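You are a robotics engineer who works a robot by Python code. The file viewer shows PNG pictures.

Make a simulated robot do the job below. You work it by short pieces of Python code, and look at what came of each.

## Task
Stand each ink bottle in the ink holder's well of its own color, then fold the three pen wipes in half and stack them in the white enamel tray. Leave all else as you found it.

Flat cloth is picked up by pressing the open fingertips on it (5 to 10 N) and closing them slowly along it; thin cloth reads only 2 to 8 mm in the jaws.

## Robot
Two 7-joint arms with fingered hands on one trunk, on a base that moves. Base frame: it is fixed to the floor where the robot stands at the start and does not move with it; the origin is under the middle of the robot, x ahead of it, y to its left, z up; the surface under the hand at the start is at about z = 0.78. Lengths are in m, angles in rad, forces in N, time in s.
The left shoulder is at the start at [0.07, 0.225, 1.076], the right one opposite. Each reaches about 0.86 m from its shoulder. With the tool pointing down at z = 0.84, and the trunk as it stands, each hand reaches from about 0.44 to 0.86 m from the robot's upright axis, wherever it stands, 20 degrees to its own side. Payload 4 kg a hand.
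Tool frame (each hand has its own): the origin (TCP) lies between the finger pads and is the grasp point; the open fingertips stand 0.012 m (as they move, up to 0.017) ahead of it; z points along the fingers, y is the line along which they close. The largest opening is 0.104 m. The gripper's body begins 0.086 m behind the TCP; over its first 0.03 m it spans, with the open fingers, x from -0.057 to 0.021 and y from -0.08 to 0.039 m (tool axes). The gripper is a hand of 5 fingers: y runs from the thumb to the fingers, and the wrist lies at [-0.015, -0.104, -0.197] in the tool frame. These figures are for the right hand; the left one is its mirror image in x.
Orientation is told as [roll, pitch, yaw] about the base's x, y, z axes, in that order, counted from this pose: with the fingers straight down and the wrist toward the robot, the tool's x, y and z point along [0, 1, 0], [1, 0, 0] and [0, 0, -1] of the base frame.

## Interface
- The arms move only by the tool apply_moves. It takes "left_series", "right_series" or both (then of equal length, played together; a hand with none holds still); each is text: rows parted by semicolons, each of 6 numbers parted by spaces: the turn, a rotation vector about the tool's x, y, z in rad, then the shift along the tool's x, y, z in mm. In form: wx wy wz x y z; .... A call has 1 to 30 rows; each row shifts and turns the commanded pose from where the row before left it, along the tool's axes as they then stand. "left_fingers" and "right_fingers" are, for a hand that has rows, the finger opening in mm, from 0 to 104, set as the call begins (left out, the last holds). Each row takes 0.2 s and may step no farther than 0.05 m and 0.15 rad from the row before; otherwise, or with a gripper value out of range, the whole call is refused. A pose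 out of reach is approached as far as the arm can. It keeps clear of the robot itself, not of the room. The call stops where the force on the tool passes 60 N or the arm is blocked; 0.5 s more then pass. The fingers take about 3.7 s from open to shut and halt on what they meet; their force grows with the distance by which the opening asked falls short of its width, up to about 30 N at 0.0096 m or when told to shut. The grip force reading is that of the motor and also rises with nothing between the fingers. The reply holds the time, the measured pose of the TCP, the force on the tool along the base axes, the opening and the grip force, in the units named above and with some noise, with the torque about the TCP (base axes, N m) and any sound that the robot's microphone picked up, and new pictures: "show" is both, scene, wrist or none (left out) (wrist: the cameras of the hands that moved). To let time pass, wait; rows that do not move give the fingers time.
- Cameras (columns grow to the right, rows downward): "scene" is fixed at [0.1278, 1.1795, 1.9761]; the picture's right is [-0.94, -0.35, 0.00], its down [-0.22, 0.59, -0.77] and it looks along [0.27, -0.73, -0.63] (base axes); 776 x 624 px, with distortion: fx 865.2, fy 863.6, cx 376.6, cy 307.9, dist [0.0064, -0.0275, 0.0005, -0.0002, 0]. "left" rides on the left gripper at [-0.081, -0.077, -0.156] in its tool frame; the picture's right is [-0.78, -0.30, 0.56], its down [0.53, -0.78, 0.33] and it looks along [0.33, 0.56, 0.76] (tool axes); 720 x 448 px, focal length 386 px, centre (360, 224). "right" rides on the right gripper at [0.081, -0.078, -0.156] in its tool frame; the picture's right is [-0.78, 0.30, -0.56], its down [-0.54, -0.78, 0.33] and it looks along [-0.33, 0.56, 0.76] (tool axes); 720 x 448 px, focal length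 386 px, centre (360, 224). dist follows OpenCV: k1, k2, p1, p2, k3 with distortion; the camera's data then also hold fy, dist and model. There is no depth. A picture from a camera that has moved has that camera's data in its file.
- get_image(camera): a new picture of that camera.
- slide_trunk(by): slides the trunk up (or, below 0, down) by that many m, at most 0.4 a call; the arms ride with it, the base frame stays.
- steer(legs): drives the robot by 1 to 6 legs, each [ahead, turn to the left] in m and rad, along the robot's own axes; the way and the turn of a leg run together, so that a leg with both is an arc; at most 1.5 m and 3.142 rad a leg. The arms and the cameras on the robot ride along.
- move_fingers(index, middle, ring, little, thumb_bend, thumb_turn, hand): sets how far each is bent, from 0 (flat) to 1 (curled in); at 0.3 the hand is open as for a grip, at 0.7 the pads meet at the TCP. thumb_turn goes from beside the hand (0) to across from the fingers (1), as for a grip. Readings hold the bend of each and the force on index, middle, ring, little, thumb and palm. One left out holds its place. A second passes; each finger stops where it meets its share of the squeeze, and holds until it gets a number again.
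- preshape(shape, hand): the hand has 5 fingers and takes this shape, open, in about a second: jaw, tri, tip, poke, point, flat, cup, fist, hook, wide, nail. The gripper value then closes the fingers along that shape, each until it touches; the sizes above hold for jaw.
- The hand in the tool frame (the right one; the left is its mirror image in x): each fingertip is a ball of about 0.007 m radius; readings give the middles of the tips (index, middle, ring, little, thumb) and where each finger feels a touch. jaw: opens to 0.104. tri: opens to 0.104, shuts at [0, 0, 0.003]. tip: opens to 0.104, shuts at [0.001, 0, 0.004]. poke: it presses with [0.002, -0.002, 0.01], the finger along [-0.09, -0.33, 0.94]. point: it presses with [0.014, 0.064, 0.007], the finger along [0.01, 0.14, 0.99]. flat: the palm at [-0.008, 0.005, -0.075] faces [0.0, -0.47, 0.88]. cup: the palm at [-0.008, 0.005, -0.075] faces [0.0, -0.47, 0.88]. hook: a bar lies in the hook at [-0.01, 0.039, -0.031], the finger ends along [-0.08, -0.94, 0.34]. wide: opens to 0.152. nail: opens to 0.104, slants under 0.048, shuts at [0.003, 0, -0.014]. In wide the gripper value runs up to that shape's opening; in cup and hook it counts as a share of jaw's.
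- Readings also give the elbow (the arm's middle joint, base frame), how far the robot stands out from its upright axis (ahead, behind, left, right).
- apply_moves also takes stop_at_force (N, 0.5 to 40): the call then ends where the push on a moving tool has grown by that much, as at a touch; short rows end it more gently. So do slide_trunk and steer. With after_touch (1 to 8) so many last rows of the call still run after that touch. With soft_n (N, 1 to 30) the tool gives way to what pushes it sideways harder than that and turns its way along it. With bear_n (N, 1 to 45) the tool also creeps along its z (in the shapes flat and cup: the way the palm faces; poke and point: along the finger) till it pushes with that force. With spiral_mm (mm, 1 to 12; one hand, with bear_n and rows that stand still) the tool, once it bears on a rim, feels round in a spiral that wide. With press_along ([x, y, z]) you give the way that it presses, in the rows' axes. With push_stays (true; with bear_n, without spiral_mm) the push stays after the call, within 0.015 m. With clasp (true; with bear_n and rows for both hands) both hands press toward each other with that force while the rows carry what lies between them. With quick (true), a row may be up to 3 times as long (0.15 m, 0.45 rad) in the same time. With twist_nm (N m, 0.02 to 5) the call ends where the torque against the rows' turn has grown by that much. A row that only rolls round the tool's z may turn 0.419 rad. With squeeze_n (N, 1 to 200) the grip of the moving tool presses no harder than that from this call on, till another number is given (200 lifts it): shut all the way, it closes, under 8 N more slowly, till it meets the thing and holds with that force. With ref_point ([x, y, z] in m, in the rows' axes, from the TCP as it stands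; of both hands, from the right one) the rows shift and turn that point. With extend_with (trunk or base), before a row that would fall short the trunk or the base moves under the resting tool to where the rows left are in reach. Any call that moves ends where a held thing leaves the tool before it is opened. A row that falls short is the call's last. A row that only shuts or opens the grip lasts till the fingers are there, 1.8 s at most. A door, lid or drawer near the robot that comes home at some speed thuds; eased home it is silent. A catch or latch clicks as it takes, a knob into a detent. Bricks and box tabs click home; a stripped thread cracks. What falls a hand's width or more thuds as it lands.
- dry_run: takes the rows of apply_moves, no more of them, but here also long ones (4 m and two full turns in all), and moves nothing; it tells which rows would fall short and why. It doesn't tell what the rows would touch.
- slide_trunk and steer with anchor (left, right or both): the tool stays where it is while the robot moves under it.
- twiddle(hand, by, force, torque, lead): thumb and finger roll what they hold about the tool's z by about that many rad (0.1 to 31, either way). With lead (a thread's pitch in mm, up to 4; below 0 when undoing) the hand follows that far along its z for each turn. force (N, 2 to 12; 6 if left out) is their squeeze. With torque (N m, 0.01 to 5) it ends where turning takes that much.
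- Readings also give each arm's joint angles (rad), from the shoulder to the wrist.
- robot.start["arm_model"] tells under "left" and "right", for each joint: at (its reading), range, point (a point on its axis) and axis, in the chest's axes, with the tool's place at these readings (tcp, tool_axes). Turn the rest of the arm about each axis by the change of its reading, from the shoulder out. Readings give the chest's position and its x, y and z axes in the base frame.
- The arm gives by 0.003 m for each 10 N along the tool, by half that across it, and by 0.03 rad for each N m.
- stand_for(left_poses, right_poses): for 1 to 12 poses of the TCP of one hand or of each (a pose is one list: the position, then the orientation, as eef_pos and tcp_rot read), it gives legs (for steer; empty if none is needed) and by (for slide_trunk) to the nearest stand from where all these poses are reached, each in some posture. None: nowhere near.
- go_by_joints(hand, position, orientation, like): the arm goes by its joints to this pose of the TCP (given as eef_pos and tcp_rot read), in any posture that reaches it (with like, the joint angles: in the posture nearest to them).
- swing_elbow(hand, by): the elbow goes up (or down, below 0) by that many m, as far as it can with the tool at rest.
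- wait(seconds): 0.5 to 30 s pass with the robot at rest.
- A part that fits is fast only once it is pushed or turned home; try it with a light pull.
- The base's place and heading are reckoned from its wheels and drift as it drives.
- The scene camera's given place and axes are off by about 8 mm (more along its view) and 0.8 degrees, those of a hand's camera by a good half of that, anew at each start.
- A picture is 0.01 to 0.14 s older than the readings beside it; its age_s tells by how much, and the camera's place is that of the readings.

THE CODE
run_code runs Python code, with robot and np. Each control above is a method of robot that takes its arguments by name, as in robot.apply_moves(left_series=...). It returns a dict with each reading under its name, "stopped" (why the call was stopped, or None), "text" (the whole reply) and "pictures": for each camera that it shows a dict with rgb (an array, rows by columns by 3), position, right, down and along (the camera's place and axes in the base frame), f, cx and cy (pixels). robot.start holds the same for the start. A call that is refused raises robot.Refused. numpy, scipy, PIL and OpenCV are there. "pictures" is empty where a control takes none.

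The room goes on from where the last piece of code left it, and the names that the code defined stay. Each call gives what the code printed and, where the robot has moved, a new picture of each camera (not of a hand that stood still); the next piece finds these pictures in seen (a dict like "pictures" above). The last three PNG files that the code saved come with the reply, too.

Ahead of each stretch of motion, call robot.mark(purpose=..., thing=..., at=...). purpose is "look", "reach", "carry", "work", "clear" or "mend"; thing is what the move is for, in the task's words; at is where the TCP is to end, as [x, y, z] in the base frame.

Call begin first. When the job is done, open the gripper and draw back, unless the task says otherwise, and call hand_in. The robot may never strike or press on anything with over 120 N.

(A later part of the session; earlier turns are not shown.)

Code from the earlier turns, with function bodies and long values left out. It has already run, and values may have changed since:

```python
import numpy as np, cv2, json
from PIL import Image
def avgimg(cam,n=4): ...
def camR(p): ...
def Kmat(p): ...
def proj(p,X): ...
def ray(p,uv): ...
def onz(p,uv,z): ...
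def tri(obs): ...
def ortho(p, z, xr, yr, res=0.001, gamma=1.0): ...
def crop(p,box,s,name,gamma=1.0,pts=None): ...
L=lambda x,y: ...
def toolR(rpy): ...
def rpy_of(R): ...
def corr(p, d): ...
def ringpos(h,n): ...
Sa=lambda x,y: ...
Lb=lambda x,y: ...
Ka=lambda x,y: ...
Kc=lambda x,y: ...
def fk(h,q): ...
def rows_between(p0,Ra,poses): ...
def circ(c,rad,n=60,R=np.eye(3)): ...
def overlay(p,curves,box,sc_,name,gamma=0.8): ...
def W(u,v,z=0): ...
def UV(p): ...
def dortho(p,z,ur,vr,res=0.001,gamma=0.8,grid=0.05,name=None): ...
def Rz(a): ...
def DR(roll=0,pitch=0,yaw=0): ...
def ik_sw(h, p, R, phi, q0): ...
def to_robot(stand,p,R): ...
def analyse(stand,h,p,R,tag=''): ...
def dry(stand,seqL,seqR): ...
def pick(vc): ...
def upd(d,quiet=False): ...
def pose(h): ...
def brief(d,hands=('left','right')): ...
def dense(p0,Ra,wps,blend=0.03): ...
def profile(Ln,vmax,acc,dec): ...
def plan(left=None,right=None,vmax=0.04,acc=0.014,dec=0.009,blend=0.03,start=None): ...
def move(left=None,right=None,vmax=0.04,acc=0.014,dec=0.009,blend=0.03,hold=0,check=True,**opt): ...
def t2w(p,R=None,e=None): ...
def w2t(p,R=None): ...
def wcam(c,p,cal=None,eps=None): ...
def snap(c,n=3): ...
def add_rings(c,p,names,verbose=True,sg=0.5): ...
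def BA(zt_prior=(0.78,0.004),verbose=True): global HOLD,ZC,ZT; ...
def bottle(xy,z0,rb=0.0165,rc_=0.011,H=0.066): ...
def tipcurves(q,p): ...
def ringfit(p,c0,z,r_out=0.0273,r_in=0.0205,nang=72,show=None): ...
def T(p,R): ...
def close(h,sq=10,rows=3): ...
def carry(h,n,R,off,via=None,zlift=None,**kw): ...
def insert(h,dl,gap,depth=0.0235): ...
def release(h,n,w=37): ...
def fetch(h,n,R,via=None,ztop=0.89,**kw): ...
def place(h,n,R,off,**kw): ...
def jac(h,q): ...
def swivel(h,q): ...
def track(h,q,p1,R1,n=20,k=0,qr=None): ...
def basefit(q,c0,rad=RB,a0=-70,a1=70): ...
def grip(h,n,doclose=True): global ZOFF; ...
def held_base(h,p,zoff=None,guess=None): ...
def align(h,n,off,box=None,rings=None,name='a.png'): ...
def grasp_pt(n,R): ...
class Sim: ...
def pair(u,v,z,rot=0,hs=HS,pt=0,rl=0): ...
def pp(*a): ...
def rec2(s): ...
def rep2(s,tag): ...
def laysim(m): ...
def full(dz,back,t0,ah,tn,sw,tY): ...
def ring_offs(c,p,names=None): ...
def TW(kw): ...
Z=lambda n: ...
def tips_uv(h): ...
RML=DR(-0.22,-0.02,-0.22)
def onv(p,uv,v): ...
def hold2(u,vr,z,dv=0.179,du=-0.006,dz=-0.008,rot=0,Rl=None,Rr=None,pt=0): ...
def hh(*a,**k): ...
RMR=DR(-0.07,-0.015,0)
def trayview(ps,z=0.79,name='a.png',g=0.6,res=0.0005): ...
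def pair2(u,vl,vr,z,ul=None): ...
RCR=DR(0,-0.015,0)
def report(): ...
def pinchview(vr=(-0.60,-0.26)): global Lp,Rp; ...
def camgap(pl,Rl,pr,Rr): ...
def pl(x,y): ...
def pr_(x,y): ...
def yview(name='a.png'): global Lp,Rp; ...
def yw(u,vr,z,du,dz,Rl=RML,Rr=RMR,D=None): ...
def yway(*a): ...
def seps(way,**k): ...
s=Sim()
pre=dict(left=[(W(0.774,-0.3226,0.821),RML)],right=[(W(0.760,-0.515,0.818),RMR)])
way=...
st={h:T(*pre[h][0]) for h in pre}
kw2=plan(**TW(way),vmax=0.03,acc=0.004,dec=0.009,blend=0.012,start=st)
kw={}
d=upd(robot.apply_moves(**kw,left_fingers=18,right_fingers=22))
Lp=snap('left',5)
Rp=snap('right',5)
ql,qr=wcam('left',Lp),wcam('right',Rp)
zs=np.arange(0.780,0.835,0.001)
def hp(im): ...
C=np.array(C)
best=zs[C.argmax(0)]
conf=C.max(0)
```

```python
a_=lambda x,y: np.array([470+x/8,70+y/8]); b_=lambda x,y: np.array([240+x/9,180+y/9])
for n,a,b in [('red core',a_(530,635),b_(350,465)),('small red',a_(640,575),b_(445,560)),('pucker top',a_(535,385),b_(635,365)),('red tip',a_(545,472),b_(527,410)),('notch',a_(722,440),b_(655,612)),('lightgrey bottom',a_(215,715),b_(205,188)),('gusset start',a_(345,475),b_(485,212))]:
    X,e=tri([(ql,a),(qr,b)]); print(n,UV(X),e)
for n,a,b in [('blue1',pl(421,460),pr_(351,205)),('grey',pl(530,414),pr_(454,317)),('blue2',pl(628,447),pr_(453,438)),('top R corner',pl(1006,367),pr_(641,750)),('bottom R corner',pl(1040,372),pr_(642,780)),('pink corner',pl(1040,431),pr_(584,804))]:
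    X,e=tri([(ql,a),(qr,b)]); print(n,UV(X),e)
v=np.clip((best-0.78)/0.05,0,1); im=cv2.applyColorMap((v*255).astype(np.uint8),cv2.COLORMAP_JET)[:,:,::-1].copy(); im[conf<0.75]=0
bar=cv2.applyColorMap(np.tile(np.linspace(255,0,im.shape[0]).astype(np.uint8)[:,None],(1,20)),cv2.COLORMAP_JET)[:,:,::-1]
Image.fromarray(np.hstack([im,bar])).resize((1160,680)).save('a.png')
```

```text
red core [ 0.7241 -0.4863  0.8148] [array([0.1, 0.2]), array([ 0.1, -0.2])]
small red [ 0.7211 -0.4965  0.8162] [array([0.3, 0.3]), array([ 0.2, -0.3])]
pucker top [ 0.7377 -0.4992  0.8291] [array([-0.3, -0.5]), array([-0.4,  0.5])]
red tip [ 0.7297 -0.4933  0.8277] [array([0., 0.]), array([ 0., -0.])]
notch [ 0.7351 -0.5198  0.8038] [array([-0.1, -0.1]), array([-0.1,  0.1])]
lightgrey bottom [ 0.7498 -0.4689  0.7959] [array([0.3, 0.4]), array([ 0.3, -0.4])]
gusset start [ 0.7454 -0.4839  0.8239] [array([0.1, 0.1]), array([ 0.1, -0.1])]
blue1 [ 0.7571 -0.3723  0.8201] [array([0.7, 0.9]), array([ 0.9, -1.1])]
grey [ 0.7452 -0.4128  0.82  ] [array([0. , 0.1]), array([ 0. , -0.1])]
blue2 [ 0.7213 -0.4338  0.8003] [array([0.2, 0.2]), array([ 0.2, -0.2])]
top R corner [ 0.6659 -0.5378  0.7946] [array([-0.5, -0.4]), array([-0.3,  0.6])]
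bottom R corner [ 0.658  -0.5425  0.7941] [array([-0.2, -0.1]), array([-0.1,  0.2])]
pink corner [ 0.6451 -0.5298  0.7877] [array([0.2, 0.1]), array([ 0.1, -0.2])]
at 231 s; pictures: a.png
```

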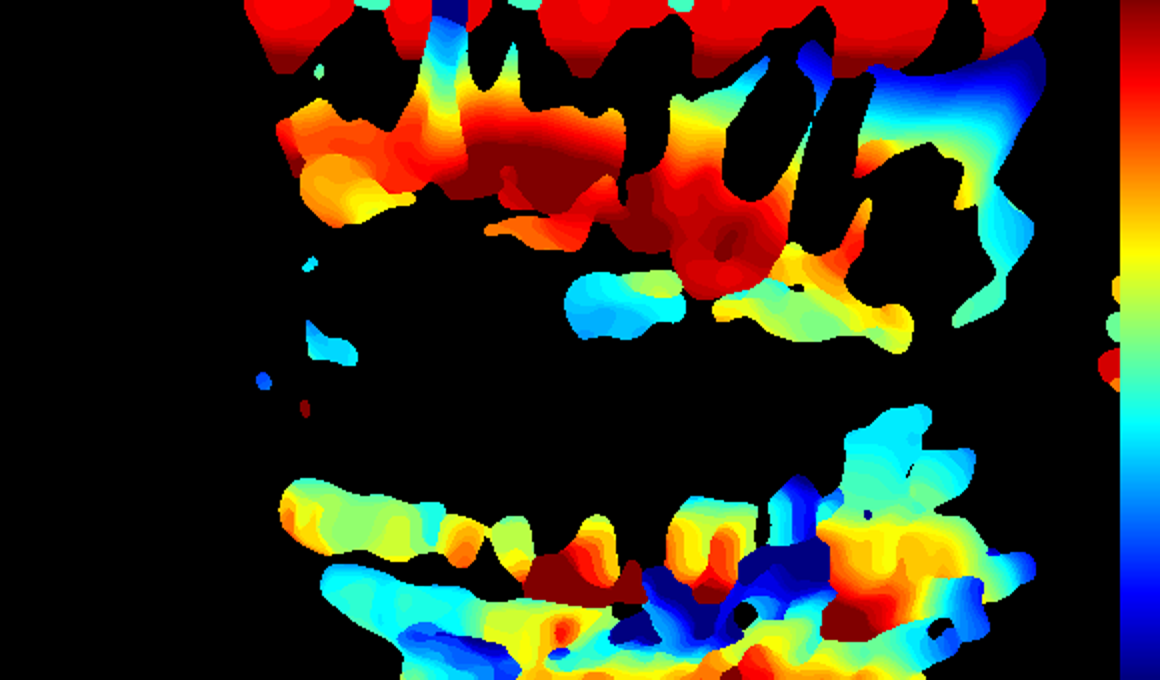

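```python
Ly5,Ry5=Lp,Rp
robot.mark(purpose='work',thing='yellow pen wipe',at=list(map(float,T(W(0.731,-0.487,0.810),RCR)[0])))
RLF=DR(-0.15,-0.02,-0.35)
way=dict(left=[(W(0.62,-0.28,0.93),DR(-0.19,-0.02,-0.28)),(W(0.575,-0.245,0.94),RLF)],
         right=[(W(0.698,-0.488,0.856),RCR),(W(0.716,-0.487,0.831),RCR),(W(0.731,-0.487,0.810),RCR)])
s=Sim(); s.go(**way)
d=move(**TW(way),vmax=0.02,acc=0.008,dec=0.003,blend=0.015,left_fingers=50)
Lp=snap('left',3); Rp=snap('right',3); report()
trayview([('left',Lp),('right',Rp)],z=0.80)
crop(Lp,(340,0,720,260),3.2,'b.png',0.6); crop(Rp,(0,0,520,448),2.2,'c.png',0.65)
```

```text
l mg 0.36(j6) sw 69 shelf 0.14 low 1.03 d 0.37-0.476 || r mg 0.66(j2) sw 26 shelf 0.15 low 0.94 d 0.50-0.576 elbow-wall 0.084
t 234.1 stopped None base [0.1708, -0.02, -0.292] chest [0.1704, -0.0162, 1.2321]
left pos [0.5964, -0.1884, 0.9402] uv [ 0.5778 -0.2395] rot [-0.145, -0.023, -0.258] F [0.3, 0.5, -1.1] w 0.0474 ff [0.0, 0.0, 0.0, 0.0, 0.0, 0.0] elbow(uv) [0.6108 0.1204 1.085 ] q [1.089, 0.302, -1.443, 2.026, 0.459, -1.665, 1.641]
right pos [0.7738, -0.4149, 0.8099] uv [ 0.7348 -0.4806] rot [0.0, -0.017, 0.092] F [-0.7, 0.7, 1.1] w 0.0224 ff [0.0, 0.1, 0.0, 0.0, 0.0, 0.0] elbow(uv) [ 0.3257 -0.4199  0.998 ] q [0.696, 0.26, -0.349, 1.037, 0.583, -1.009, -0.269]
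  >> left joints allow a turn about the tool's z of: [4.363, -1.396]
  >> right joints allow a turn about the tool's z of: [1.745, -0.698]
left [[0.6015, -0.265, 0.9383], [0.6084, -0.2485, 0.9353], [0.5444, -0.2343, 0.9361]] 0.1 [[-0.0092, 0.0317, 0.004], [0.0089, 0.0325, 0.0044], [0.0003, -0.0325, 0.0033]]
right [[0.7493, -0.4785, 0.8064], [0.7498, -0.4951, 0.8066], [0.7124, -0.4862, 0.8067]] 0.1 [[0.0078, 0.0176, 0.0038], [-0.0088, 0.018, 0.0036], [0.0003, -0.0193, 0.0029]]
at 234 s; pictures: scene, right, left, a.png, b.png, c.png
```

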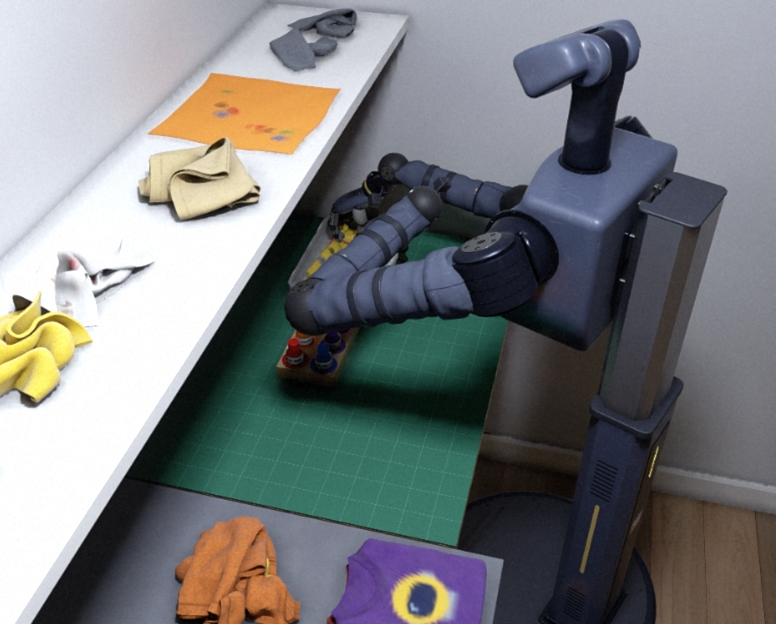

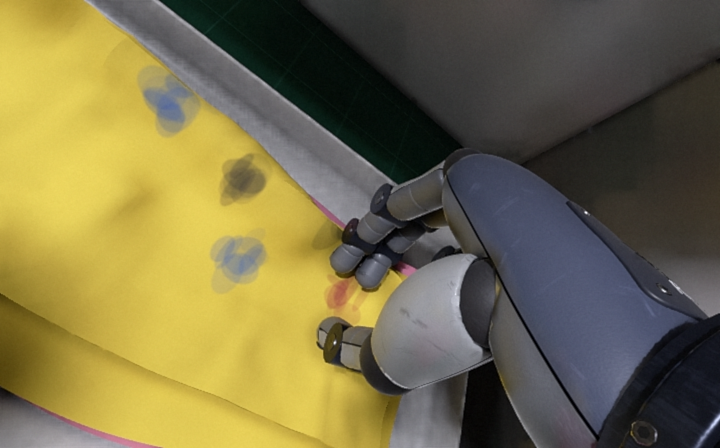

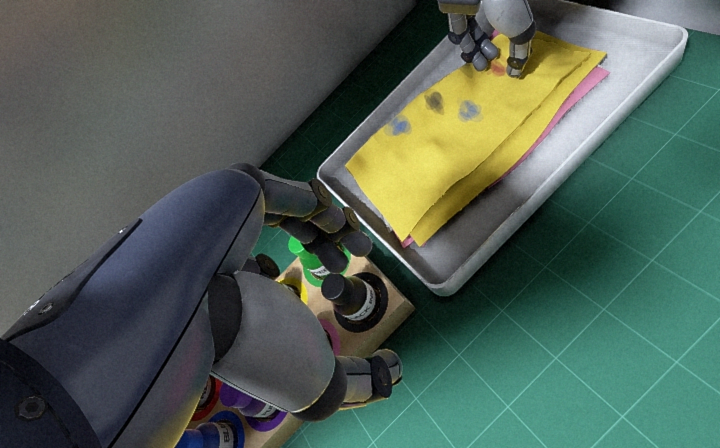

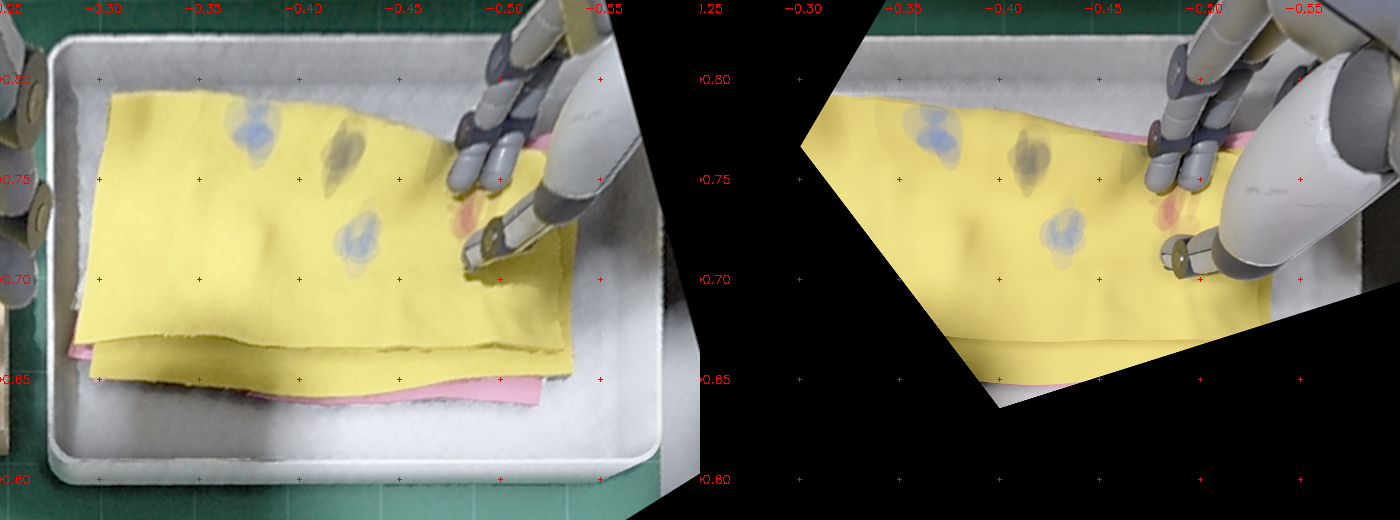

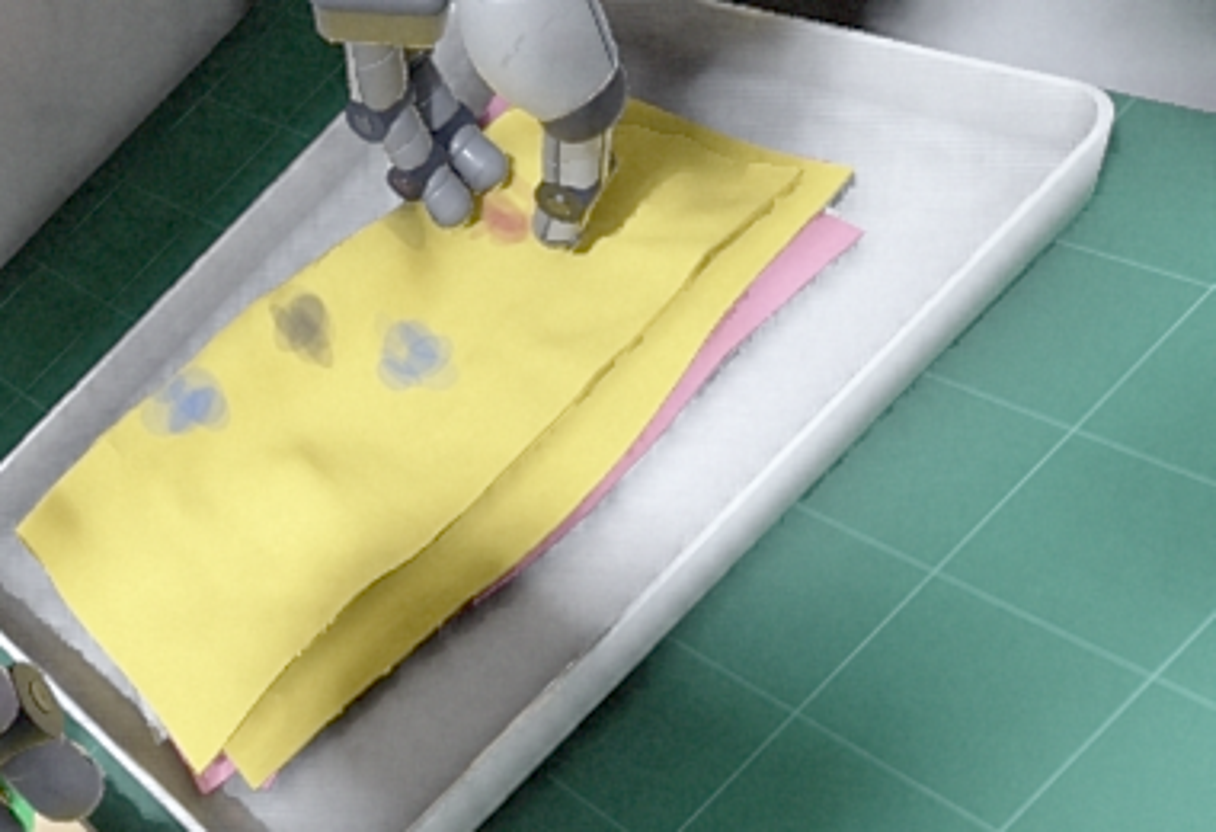

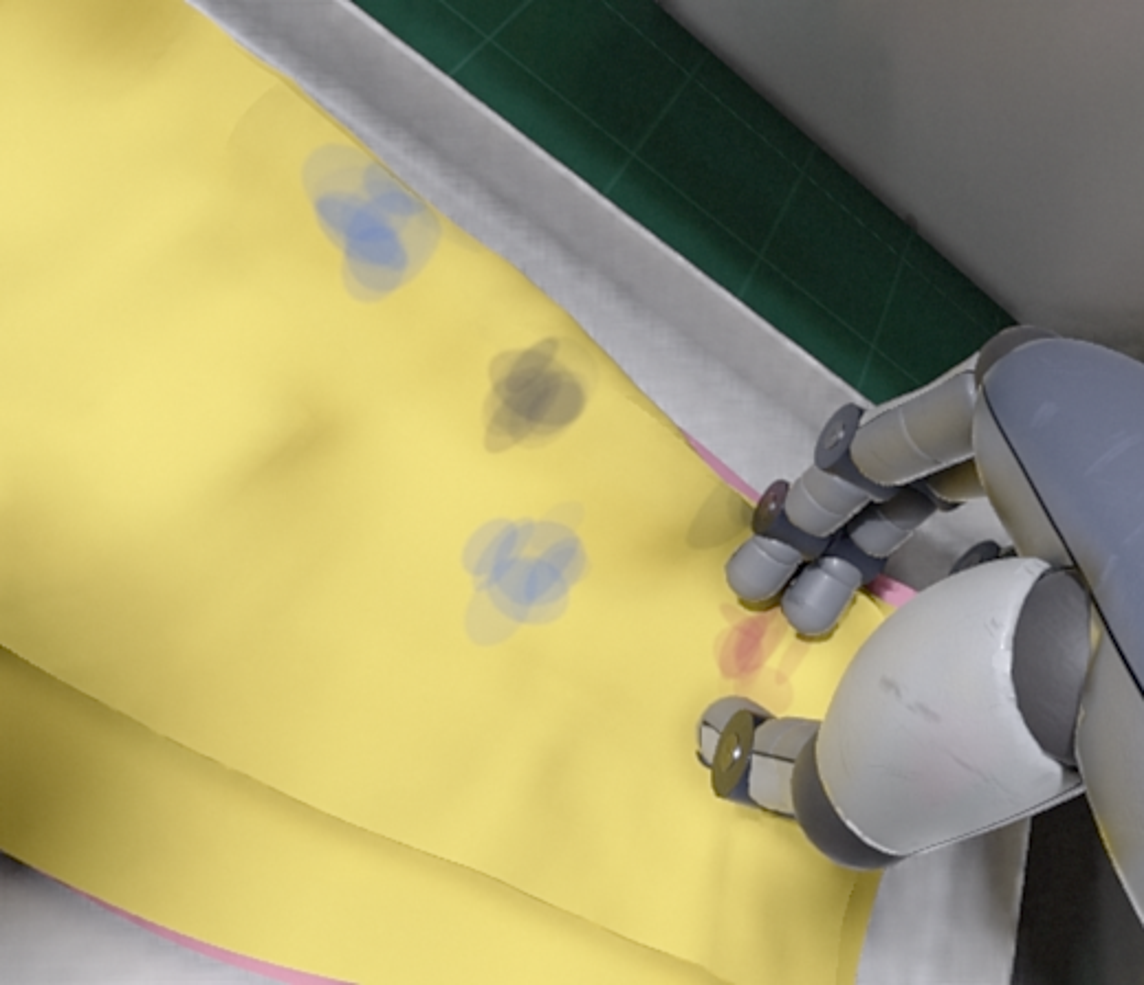

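```python
ql,qr=wcam('left',Lp),wcam('right',Rp)
a_=lambda x,y: np.array([340+x/3.2,y/3.2])
for n,a,b in [('blue1',a_(196,405),pr_(370,240)),('grey',a_(303,324),pr_(535,393)),('blue2',a_(412,353),pr_(524,568)),('red',a_(505,222),pr_(744,648)),('grey tail',a_(327,364),pr_(490,449)),('blue1 tail',a_(221,424),pr_(366,298))]:
    X,e=tri([(ql,a),(qr,b)]); print(n,UV(X),e)
def sweep(ql,qr,pts,half=0.012):
    for n,(u,v) in pts.items():
        sc=[]
        for z in np.arange(0.785,0.835,0.001):
            c=onz(qr,proj(qr,W(u,v,0.80))[0],z); cu,cv_=UV(c)[:2]
            A,B=[np.log(dortho(q,z,(cu-half,cu+half),(cv_-half,cv_+half),0.0005,gamma=1,grid=0).astype(float)+8) for q in(ql,qr)]
            A=A[...,0]-0.5*A[...,2]; B=B[...,0]-0.5*B[...,2]; A-=A.mean(); B-=B.mean(); sc.append(((A*B).sum()/np.sqrt((A*A).sum()*(B*B).sum()),z,cu,cv_))
        print(n,np.round(max(sc),4))
sweep(ql,qr,dict(blue1=(0.768,-0.37),grey=(0.757,-0.415),blue2=(0.72,-0.432)))
```

```text
blue1 [ 0.7582 -0.3737  0.8148] [array([-0.1, -0.1]), array([-0.1,  0.3])]
grey [ 0.749  -0.4143  0.8155] [array([-0.4, -0.1]), array([-0.1,  1.1])]
blue2 [ 0.7249 -0.4325  0.795 ] [array([-0.3,  0. ]), array([0.1, 0.6])]
red [ 0.7356 -0.4866  0.7946] [array([-0.3,  0.2]), array([0.3, 0.5])]
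grey tail [ 0.7415 -0.4132  0.8012] [array([0.3, 0. ]), array([-0. , -0.6])]
blue1 tail [ 0.7555 -0.3773  0.802 ] [array([0.4, 0.1]), array([ 0.2, -0.9])]
blue1 [ 0.8844  0.813   0.7587 -0.373 ]
grey [ 0.9093  0.815   0.7473 -0.4144]
blue2 [ 0.9678  0.791   0.7238 -0.4333]
at 234 s; pictures: none, as the robot has not moved
```

```python
robot.mark(purpose='work',thing='yellow pen wipe',at=list(map(float,T(W(0.752,-0.395,0.808),RCR)[0])))
RLF=DR(-0.15,-0.02,-0.40)
way=dict(left=[(W(0.540,-0.210,0.945),RLF)],
         right=[(W(0.729,-0.485,0.834),RCR),(W(0.718,-0.44,0.852),RCR),(W(0.722,-0.397,0.846),RCR),(W(0.738,-0.395,0.827),RCR),(W(0.752,-0.395,0.808),RCR)])
s=Sim(); s.go(**way)
d=move(**TW(way),vmax=0.022,acc=0.008,dec=0.003,blend=0.015)
Lp=snap('left',3); Rp=snap('right',3); report()
trayview([('left',Lp),('right',Rp)],z=0.797)
crop(Lp,(300,0,680,260),3.2,'b.png',0.6); crop(Rp,(0,0,520,448),2.2,'c.png',0.65)
```

```text
l mg 0.29(j6) sw 69 shelf 0.15 low 1.03 d 0.32-0.369 || r mg 0.54(j2) sw 23 shelf 0.19 low 0.93 d 0.53-0.568 elbow-wall 0.117
t 236.8 stopped None base [0.1708, -0.02, -0.292] chest [0.1703, -0.0161, 1.2322]
left pos [0.5588, -0.1557, 0.9446] uv [ 0.5432 -0.2037] rot [-0.152, -0.021, -0.309] F [-1.7, 0.7, 0.6] w 0.0474 ff [0.0, 0.0, 0.0, 0.0, 0.0, 0.0] elbow(uv) [0.611  0.1455 1.083 ] q [1.07, 0.375, -1.473, 2.21, 0.447, -1.714, 1.679]
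right pos [0.7856, -0.3226, 0.808] uv [ 0.7546 -0.3896] rot [0.0, -0.014, 0.084] F [0.7, 0.8, -0.2] w 0.0224 ff [0.0, 0.0, 0.0, 0.1, 0.0, 0.0] elbow(uv) [ 0.3366 -0.3988  0.994 ] q [0.698, 0.197, -0.555, 1.115, 0.478, -1.0, 0.017]
  >> left joints allow a turn about the tool's z of: [1.396, -1.222]
  >> right joints allow a turn about the tool's z of: [1.571, -0.873]
left [[0.5659, -0.2305, 0.9427], [0.5736, -0.2144, 0.9396], [0.5104, -0.1969, 0.9406]] 0.1 [[-0.0092, 0.0317, 0.004], [0.0089, 0.0325, 0.0044], [0.0003, -0.0325, 0.0033]]
right [[0.7683, -0.387, 0.8042], [0.7696, -0.4044, 0.8047], [0.7323, -0.3951, 0.8048]] 0.0 [[0.0086, 0.0167, 0.004], [-0.0088, 0.018, 0.0036], [0.0003, -0.0193, 0.0029]]
at 237 s; pictures: scene, right, left, a.png, b.png, c.png
```

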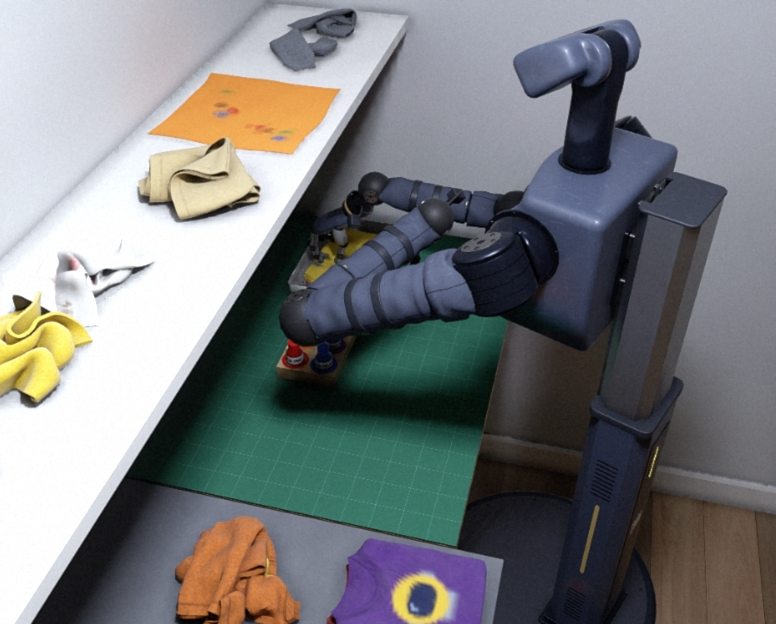

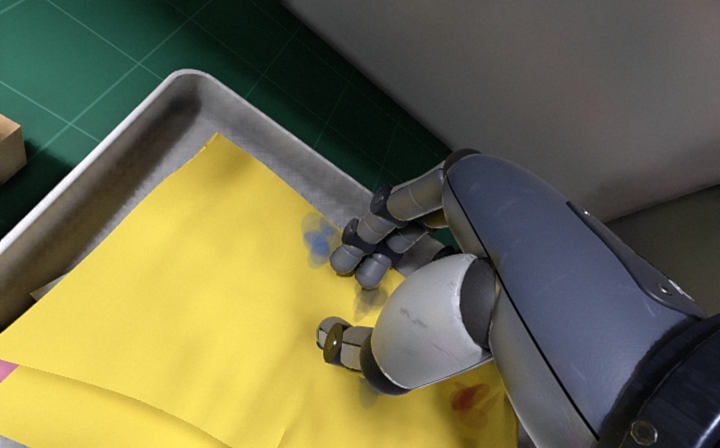

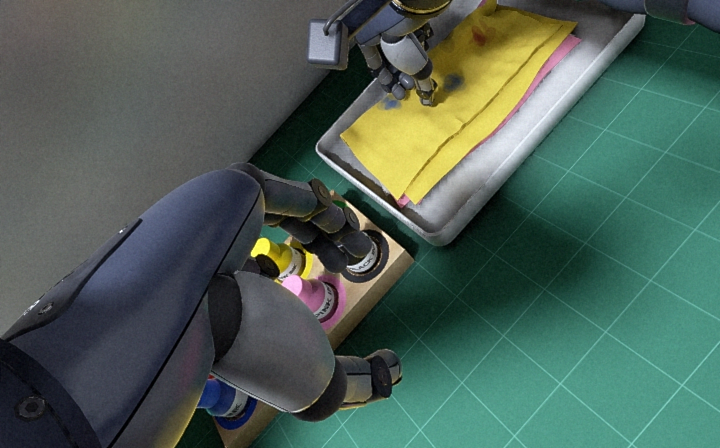

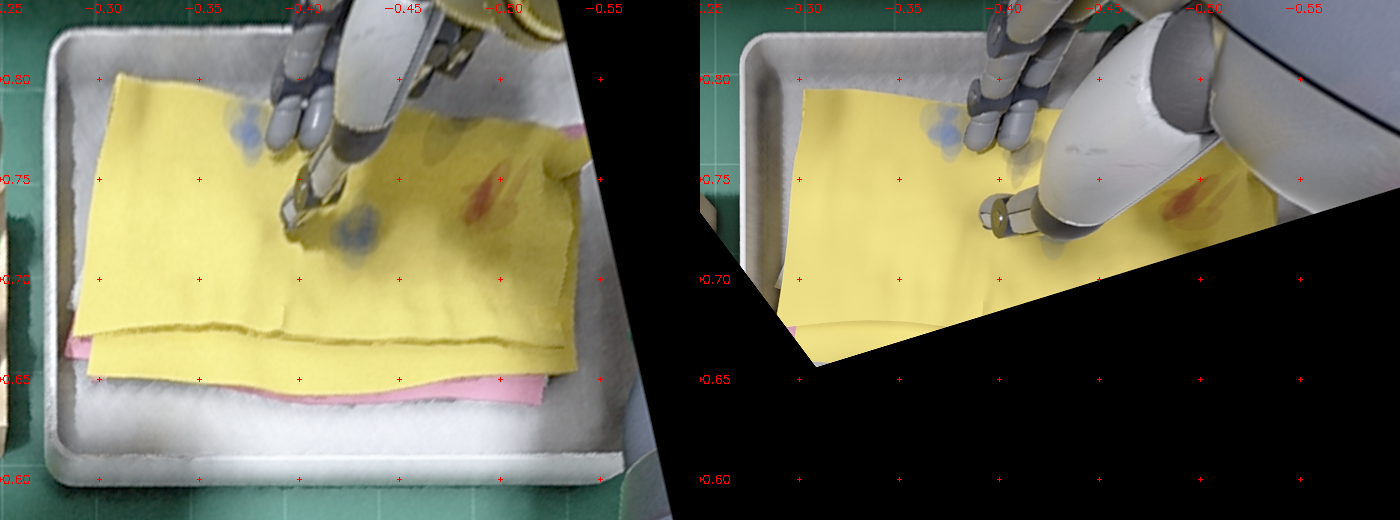

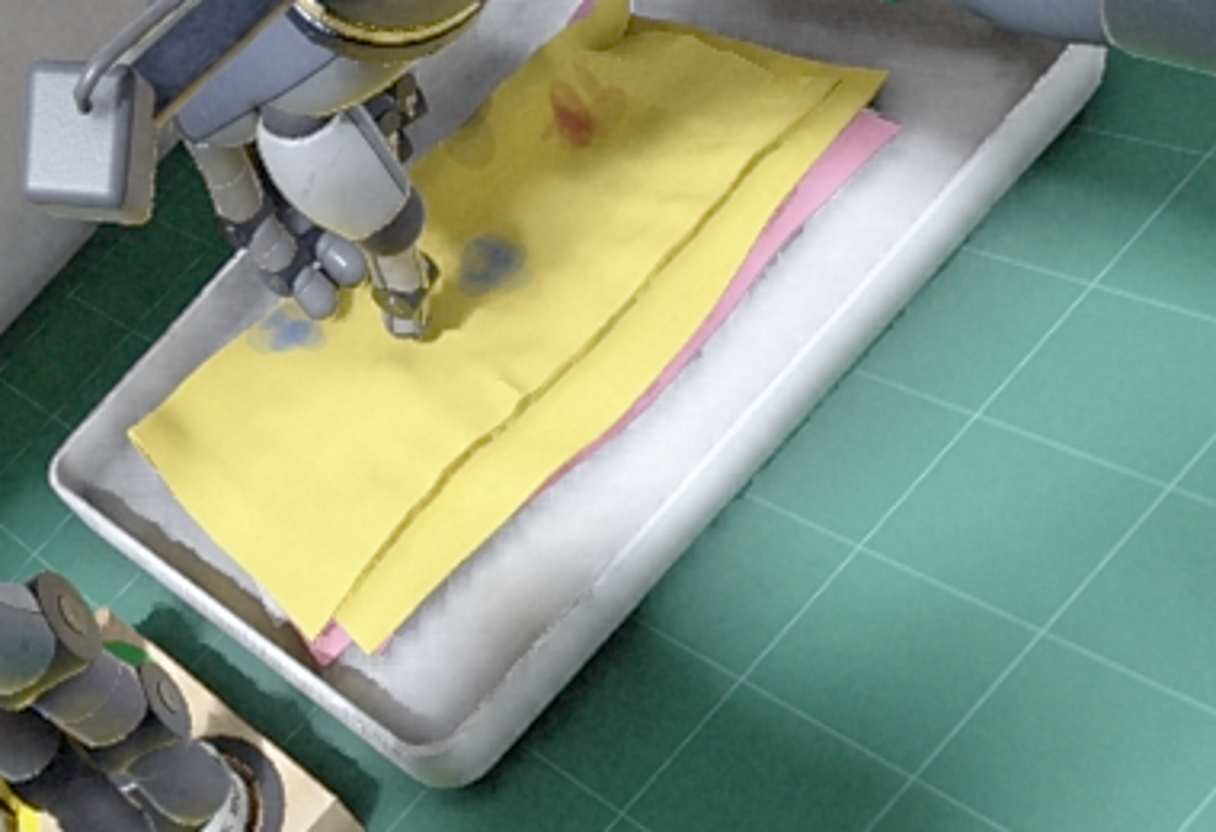

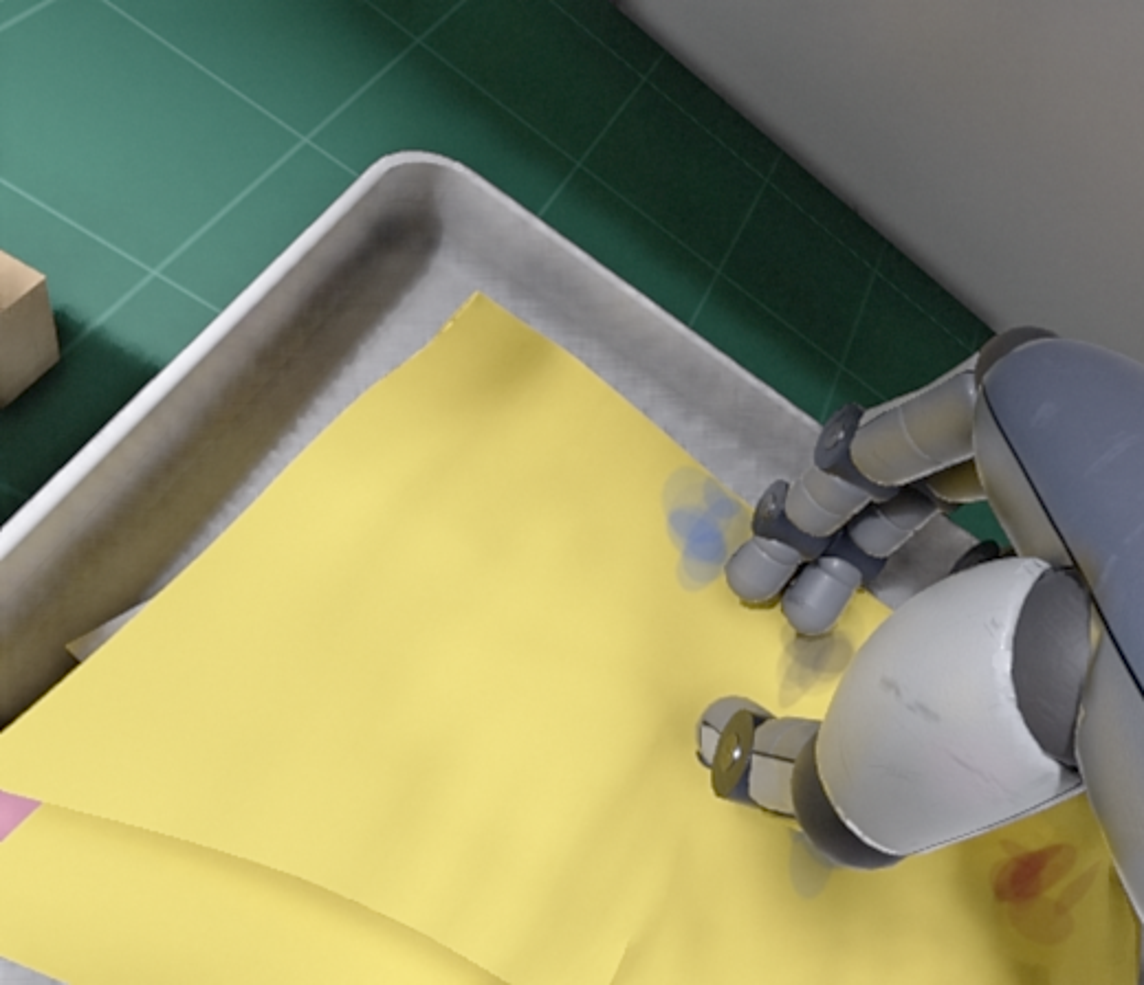

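```python
robot.mark(purpose='clear',thing='yellow pen wipe',at=list(map(float,T(W(0.55,-0.465,0.935),RCR)[0])))
way=dict(right=[(W(0.750,-0.395,0.838),RCR),(W(0.70,-0.415,0.892),RCR),(W(0.55,-0.465,0.935),DR(0,-0.015,-0.05))])
s=Sim(); s.go(**way)
kw=plan(**TW(way),vmax=0.04,acc=0.012,dec=0.009,blend=0.02); print(robot.dry_run(**kw)['text'][:30])
d=upd(robot.apply_moves(**kw,right_fingers=50)); brief(d,['right'])
Lp=snap('left',5); Rp=snap('right',5); S=snap('scene',4); report()
trayview([('left',Lp),('right',Rp)],z=0.797)
crop(Lp,(300,0,680,260),3.2,'b.png',0.6); crop(Rp,(60,0,460,260),3.2,'c.png',0.65)
```

```text
l mg 0.29(j6) sw 69 shelf 0.16 low 1.03 d 0.32-0.324 || r mg 0.49(j4) sw 43 shelf 0.15 low 0.94 d 0.37-0.558 elbow-wall 0.045
every row is in reach
right fi
t 239.5 stopped None base [0.1708, -0.02, -0.292] chest [0.1705, -0.0162, 1.2322]
right pos [0.5913, -0.4098, 0.9347] uv [ 0.5535 -0.4596] rot [0.004, -0.012, 0.04] F [-0.2, -0.5, 0.0] w 0.0496 ff [0.0, 0.0, 0.0, 0.0, 0.1, 0.0] elbow(uv) [ 0.1677 -0.4944  0.994 ] q [0.325, 0.688, -0.229, 2.025, 0.735, -1.419, 0.169]
  >> right joints allow a turn about the tool's z of: [1.571, -3.491]
left [[0.566, -0.2306, 0.9426], [0.5737, -0.2145, 0.9395], [0.5105, -0.197, 0.9405]] 0.1 [[-0.0092, 0.0317, 0.004], [0.0089, 0.0325, 0.0044], [0.0003, -0.0325, 0.0033]]
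right [[0.583, -0.4588, 0.9311], [0.5817, -0.4754, 0.9307], [0.5179, -0.4641, 0.9313]] 0.1 [[0.008, 0.0323, 0.004], [-0.0087, 0.0318, 0.0043], [-0.0005, -0.0325, 0.003]]
at 239 s; pictures: scene, right, a.png, b.png, c.png
```

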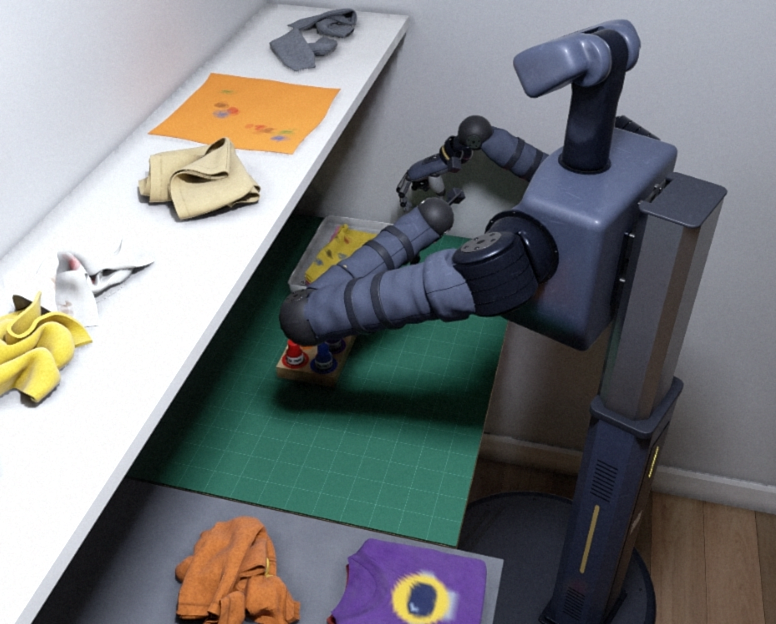

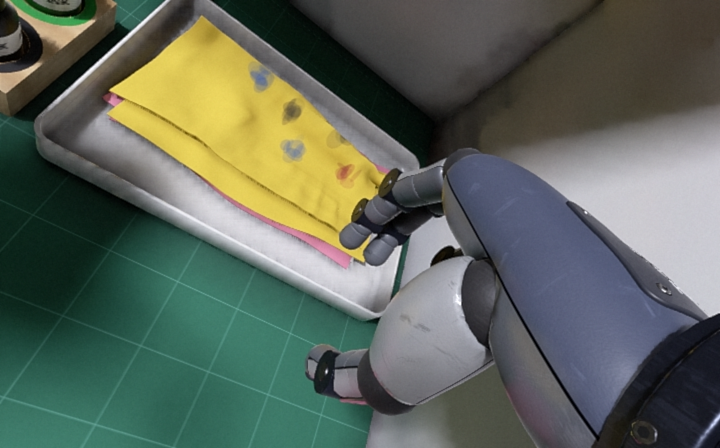

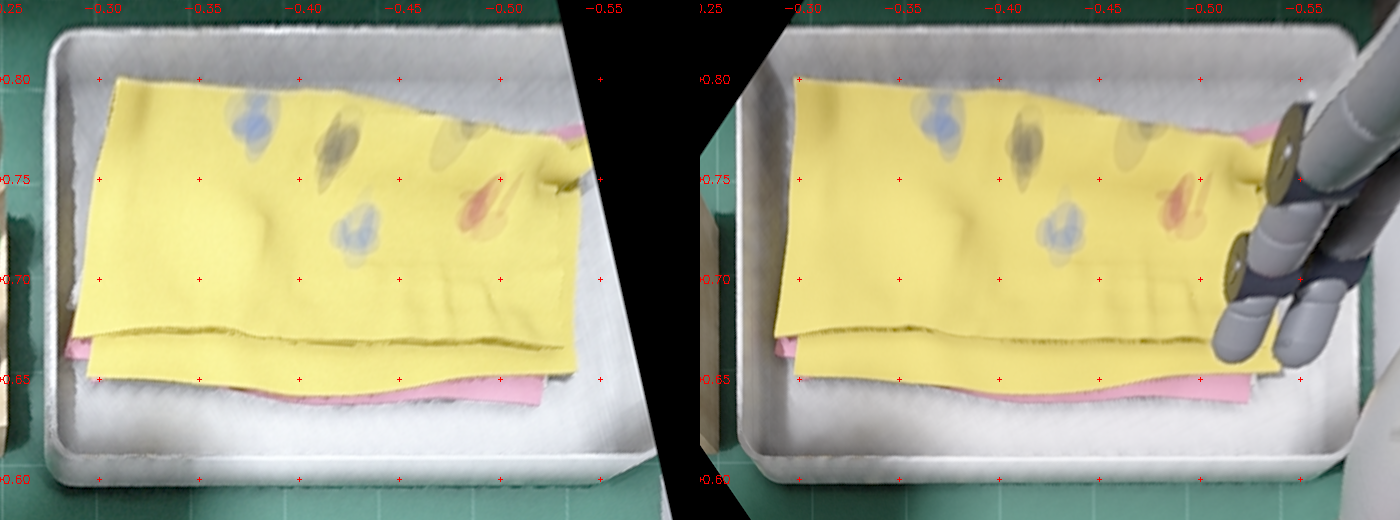

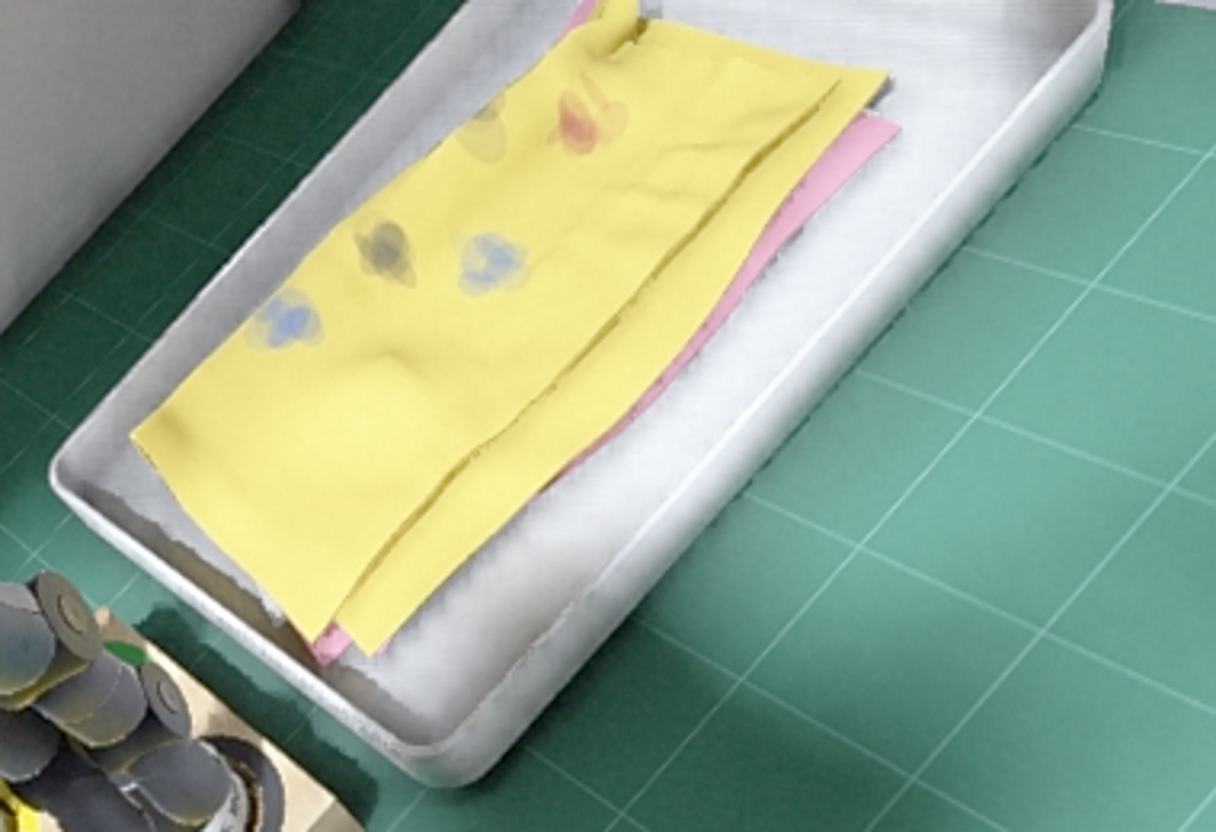

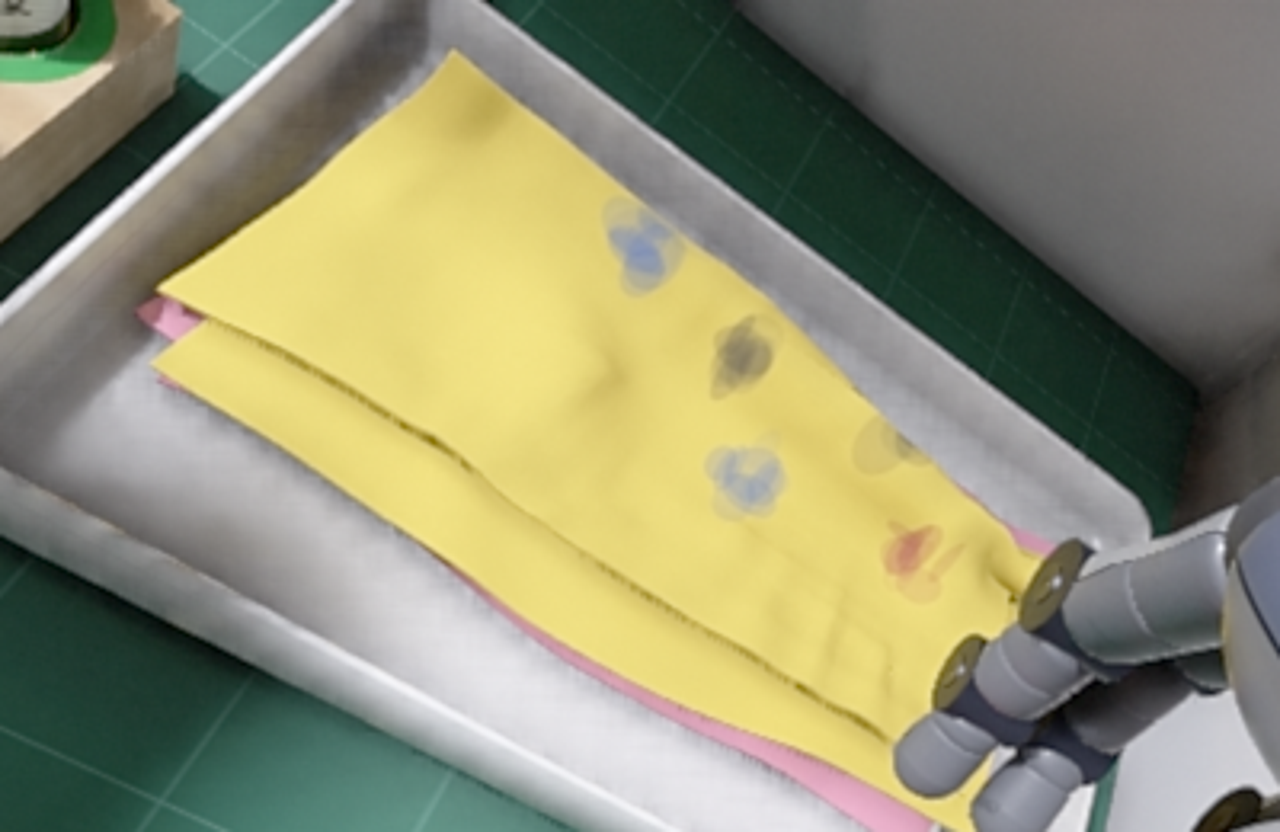

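```python
ql,qr=wcam('left',Lp),wcam('right',Rp)
a_=lambda x,y: np.array([300+x/3.2,y/3.2]); b_=lambda x,y: np.array([60+x/3.2,y/3.2])
for n,a,b in [('blue1',a_(290,322),b_(645,260)),('grey',a_(383,248),b_(744,352)),('blue2',a_(492,262),b_(746,480)),('red',a_(577,126),b_(910,552)),('fold L',a_(131,436),b_(456,49)),('top L',a_(316,643),b_(157,290)),('bottom L',a_(369,654),b_(151,365)),('crest grey',a_(487,116),b_(905,445))]:
    X,e=tri([(ql,a),(qr,b)]); print(n,UV(X),e)
sweep(ql,qr,dict(blue1=(0.775,-0.372),grey=(0.763,-0.414),blue2=(0.722,-0.432),red=(0.733,-0.49)))
S0=robot.start['pictures']['scene']
Image.fromarray(np.hstack([np.asarray(S0['rgb']),np.clip(np.asarray(S['rgb']),0,255).astype(np.uint8)])).save('a.png')
crop(Lp,(180,150,440,448),3.4,'b.png',0.6)
print(ring_offs('left',Lp))
```

```text
blue1 [ 0.7675 -0.3736  0.8056] [array([0.4, 0.4]), array([ 0.3, -0.6])]
grey [ 0.7541 -0.4112  0.8104] [array([-0.1, -0.1]), array([-0.1,  0.1])]
blue2 [ 0.7263 -0.4315  0.7941] [array([0., 0.]), array([ 0., -0.])]
red [ 0.7346 -0.4875  0.7998] [array([0., 0.]), array([ 0., -0.])]
fold L [ 0.7767 -0.3039  0.8182] [array([-0.5, -0.5]), array([-0.4,  0.8])]
top L [ 0.6716 -0.2872  0.7958] [array([-0.3, -0.2]), array([-0.2,  0.5])]
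bottom L [ 0.6569 -0.2952  0.7902] [array([0.2, 0.1]), array([ 0.1, -0.3])]
crest grey [ 0.7523 -0.4665  0.8189] [array([-0.5, -0.5]), array([-0.4,  0.6])]
blue1 [ 0.9401  0.809   0.7657 -0.3724]
grey [ 0.9026  0.809   0.754  -0.4131]
blue2 [ 0.986   0.792   0.7288 -0.4333]
red [ 0.9193  0.799   0.7339 -0.4904]
[('yellow', array([-0.8, -0.5]), 84), ('blue', array([-1.3, -1.4]), 70), ('pink', array([-0.6, -0.7]), 84), ('black', array([-0.2, -0.8]), 91)]
at 239 s; pictures: a.png, b.png
```

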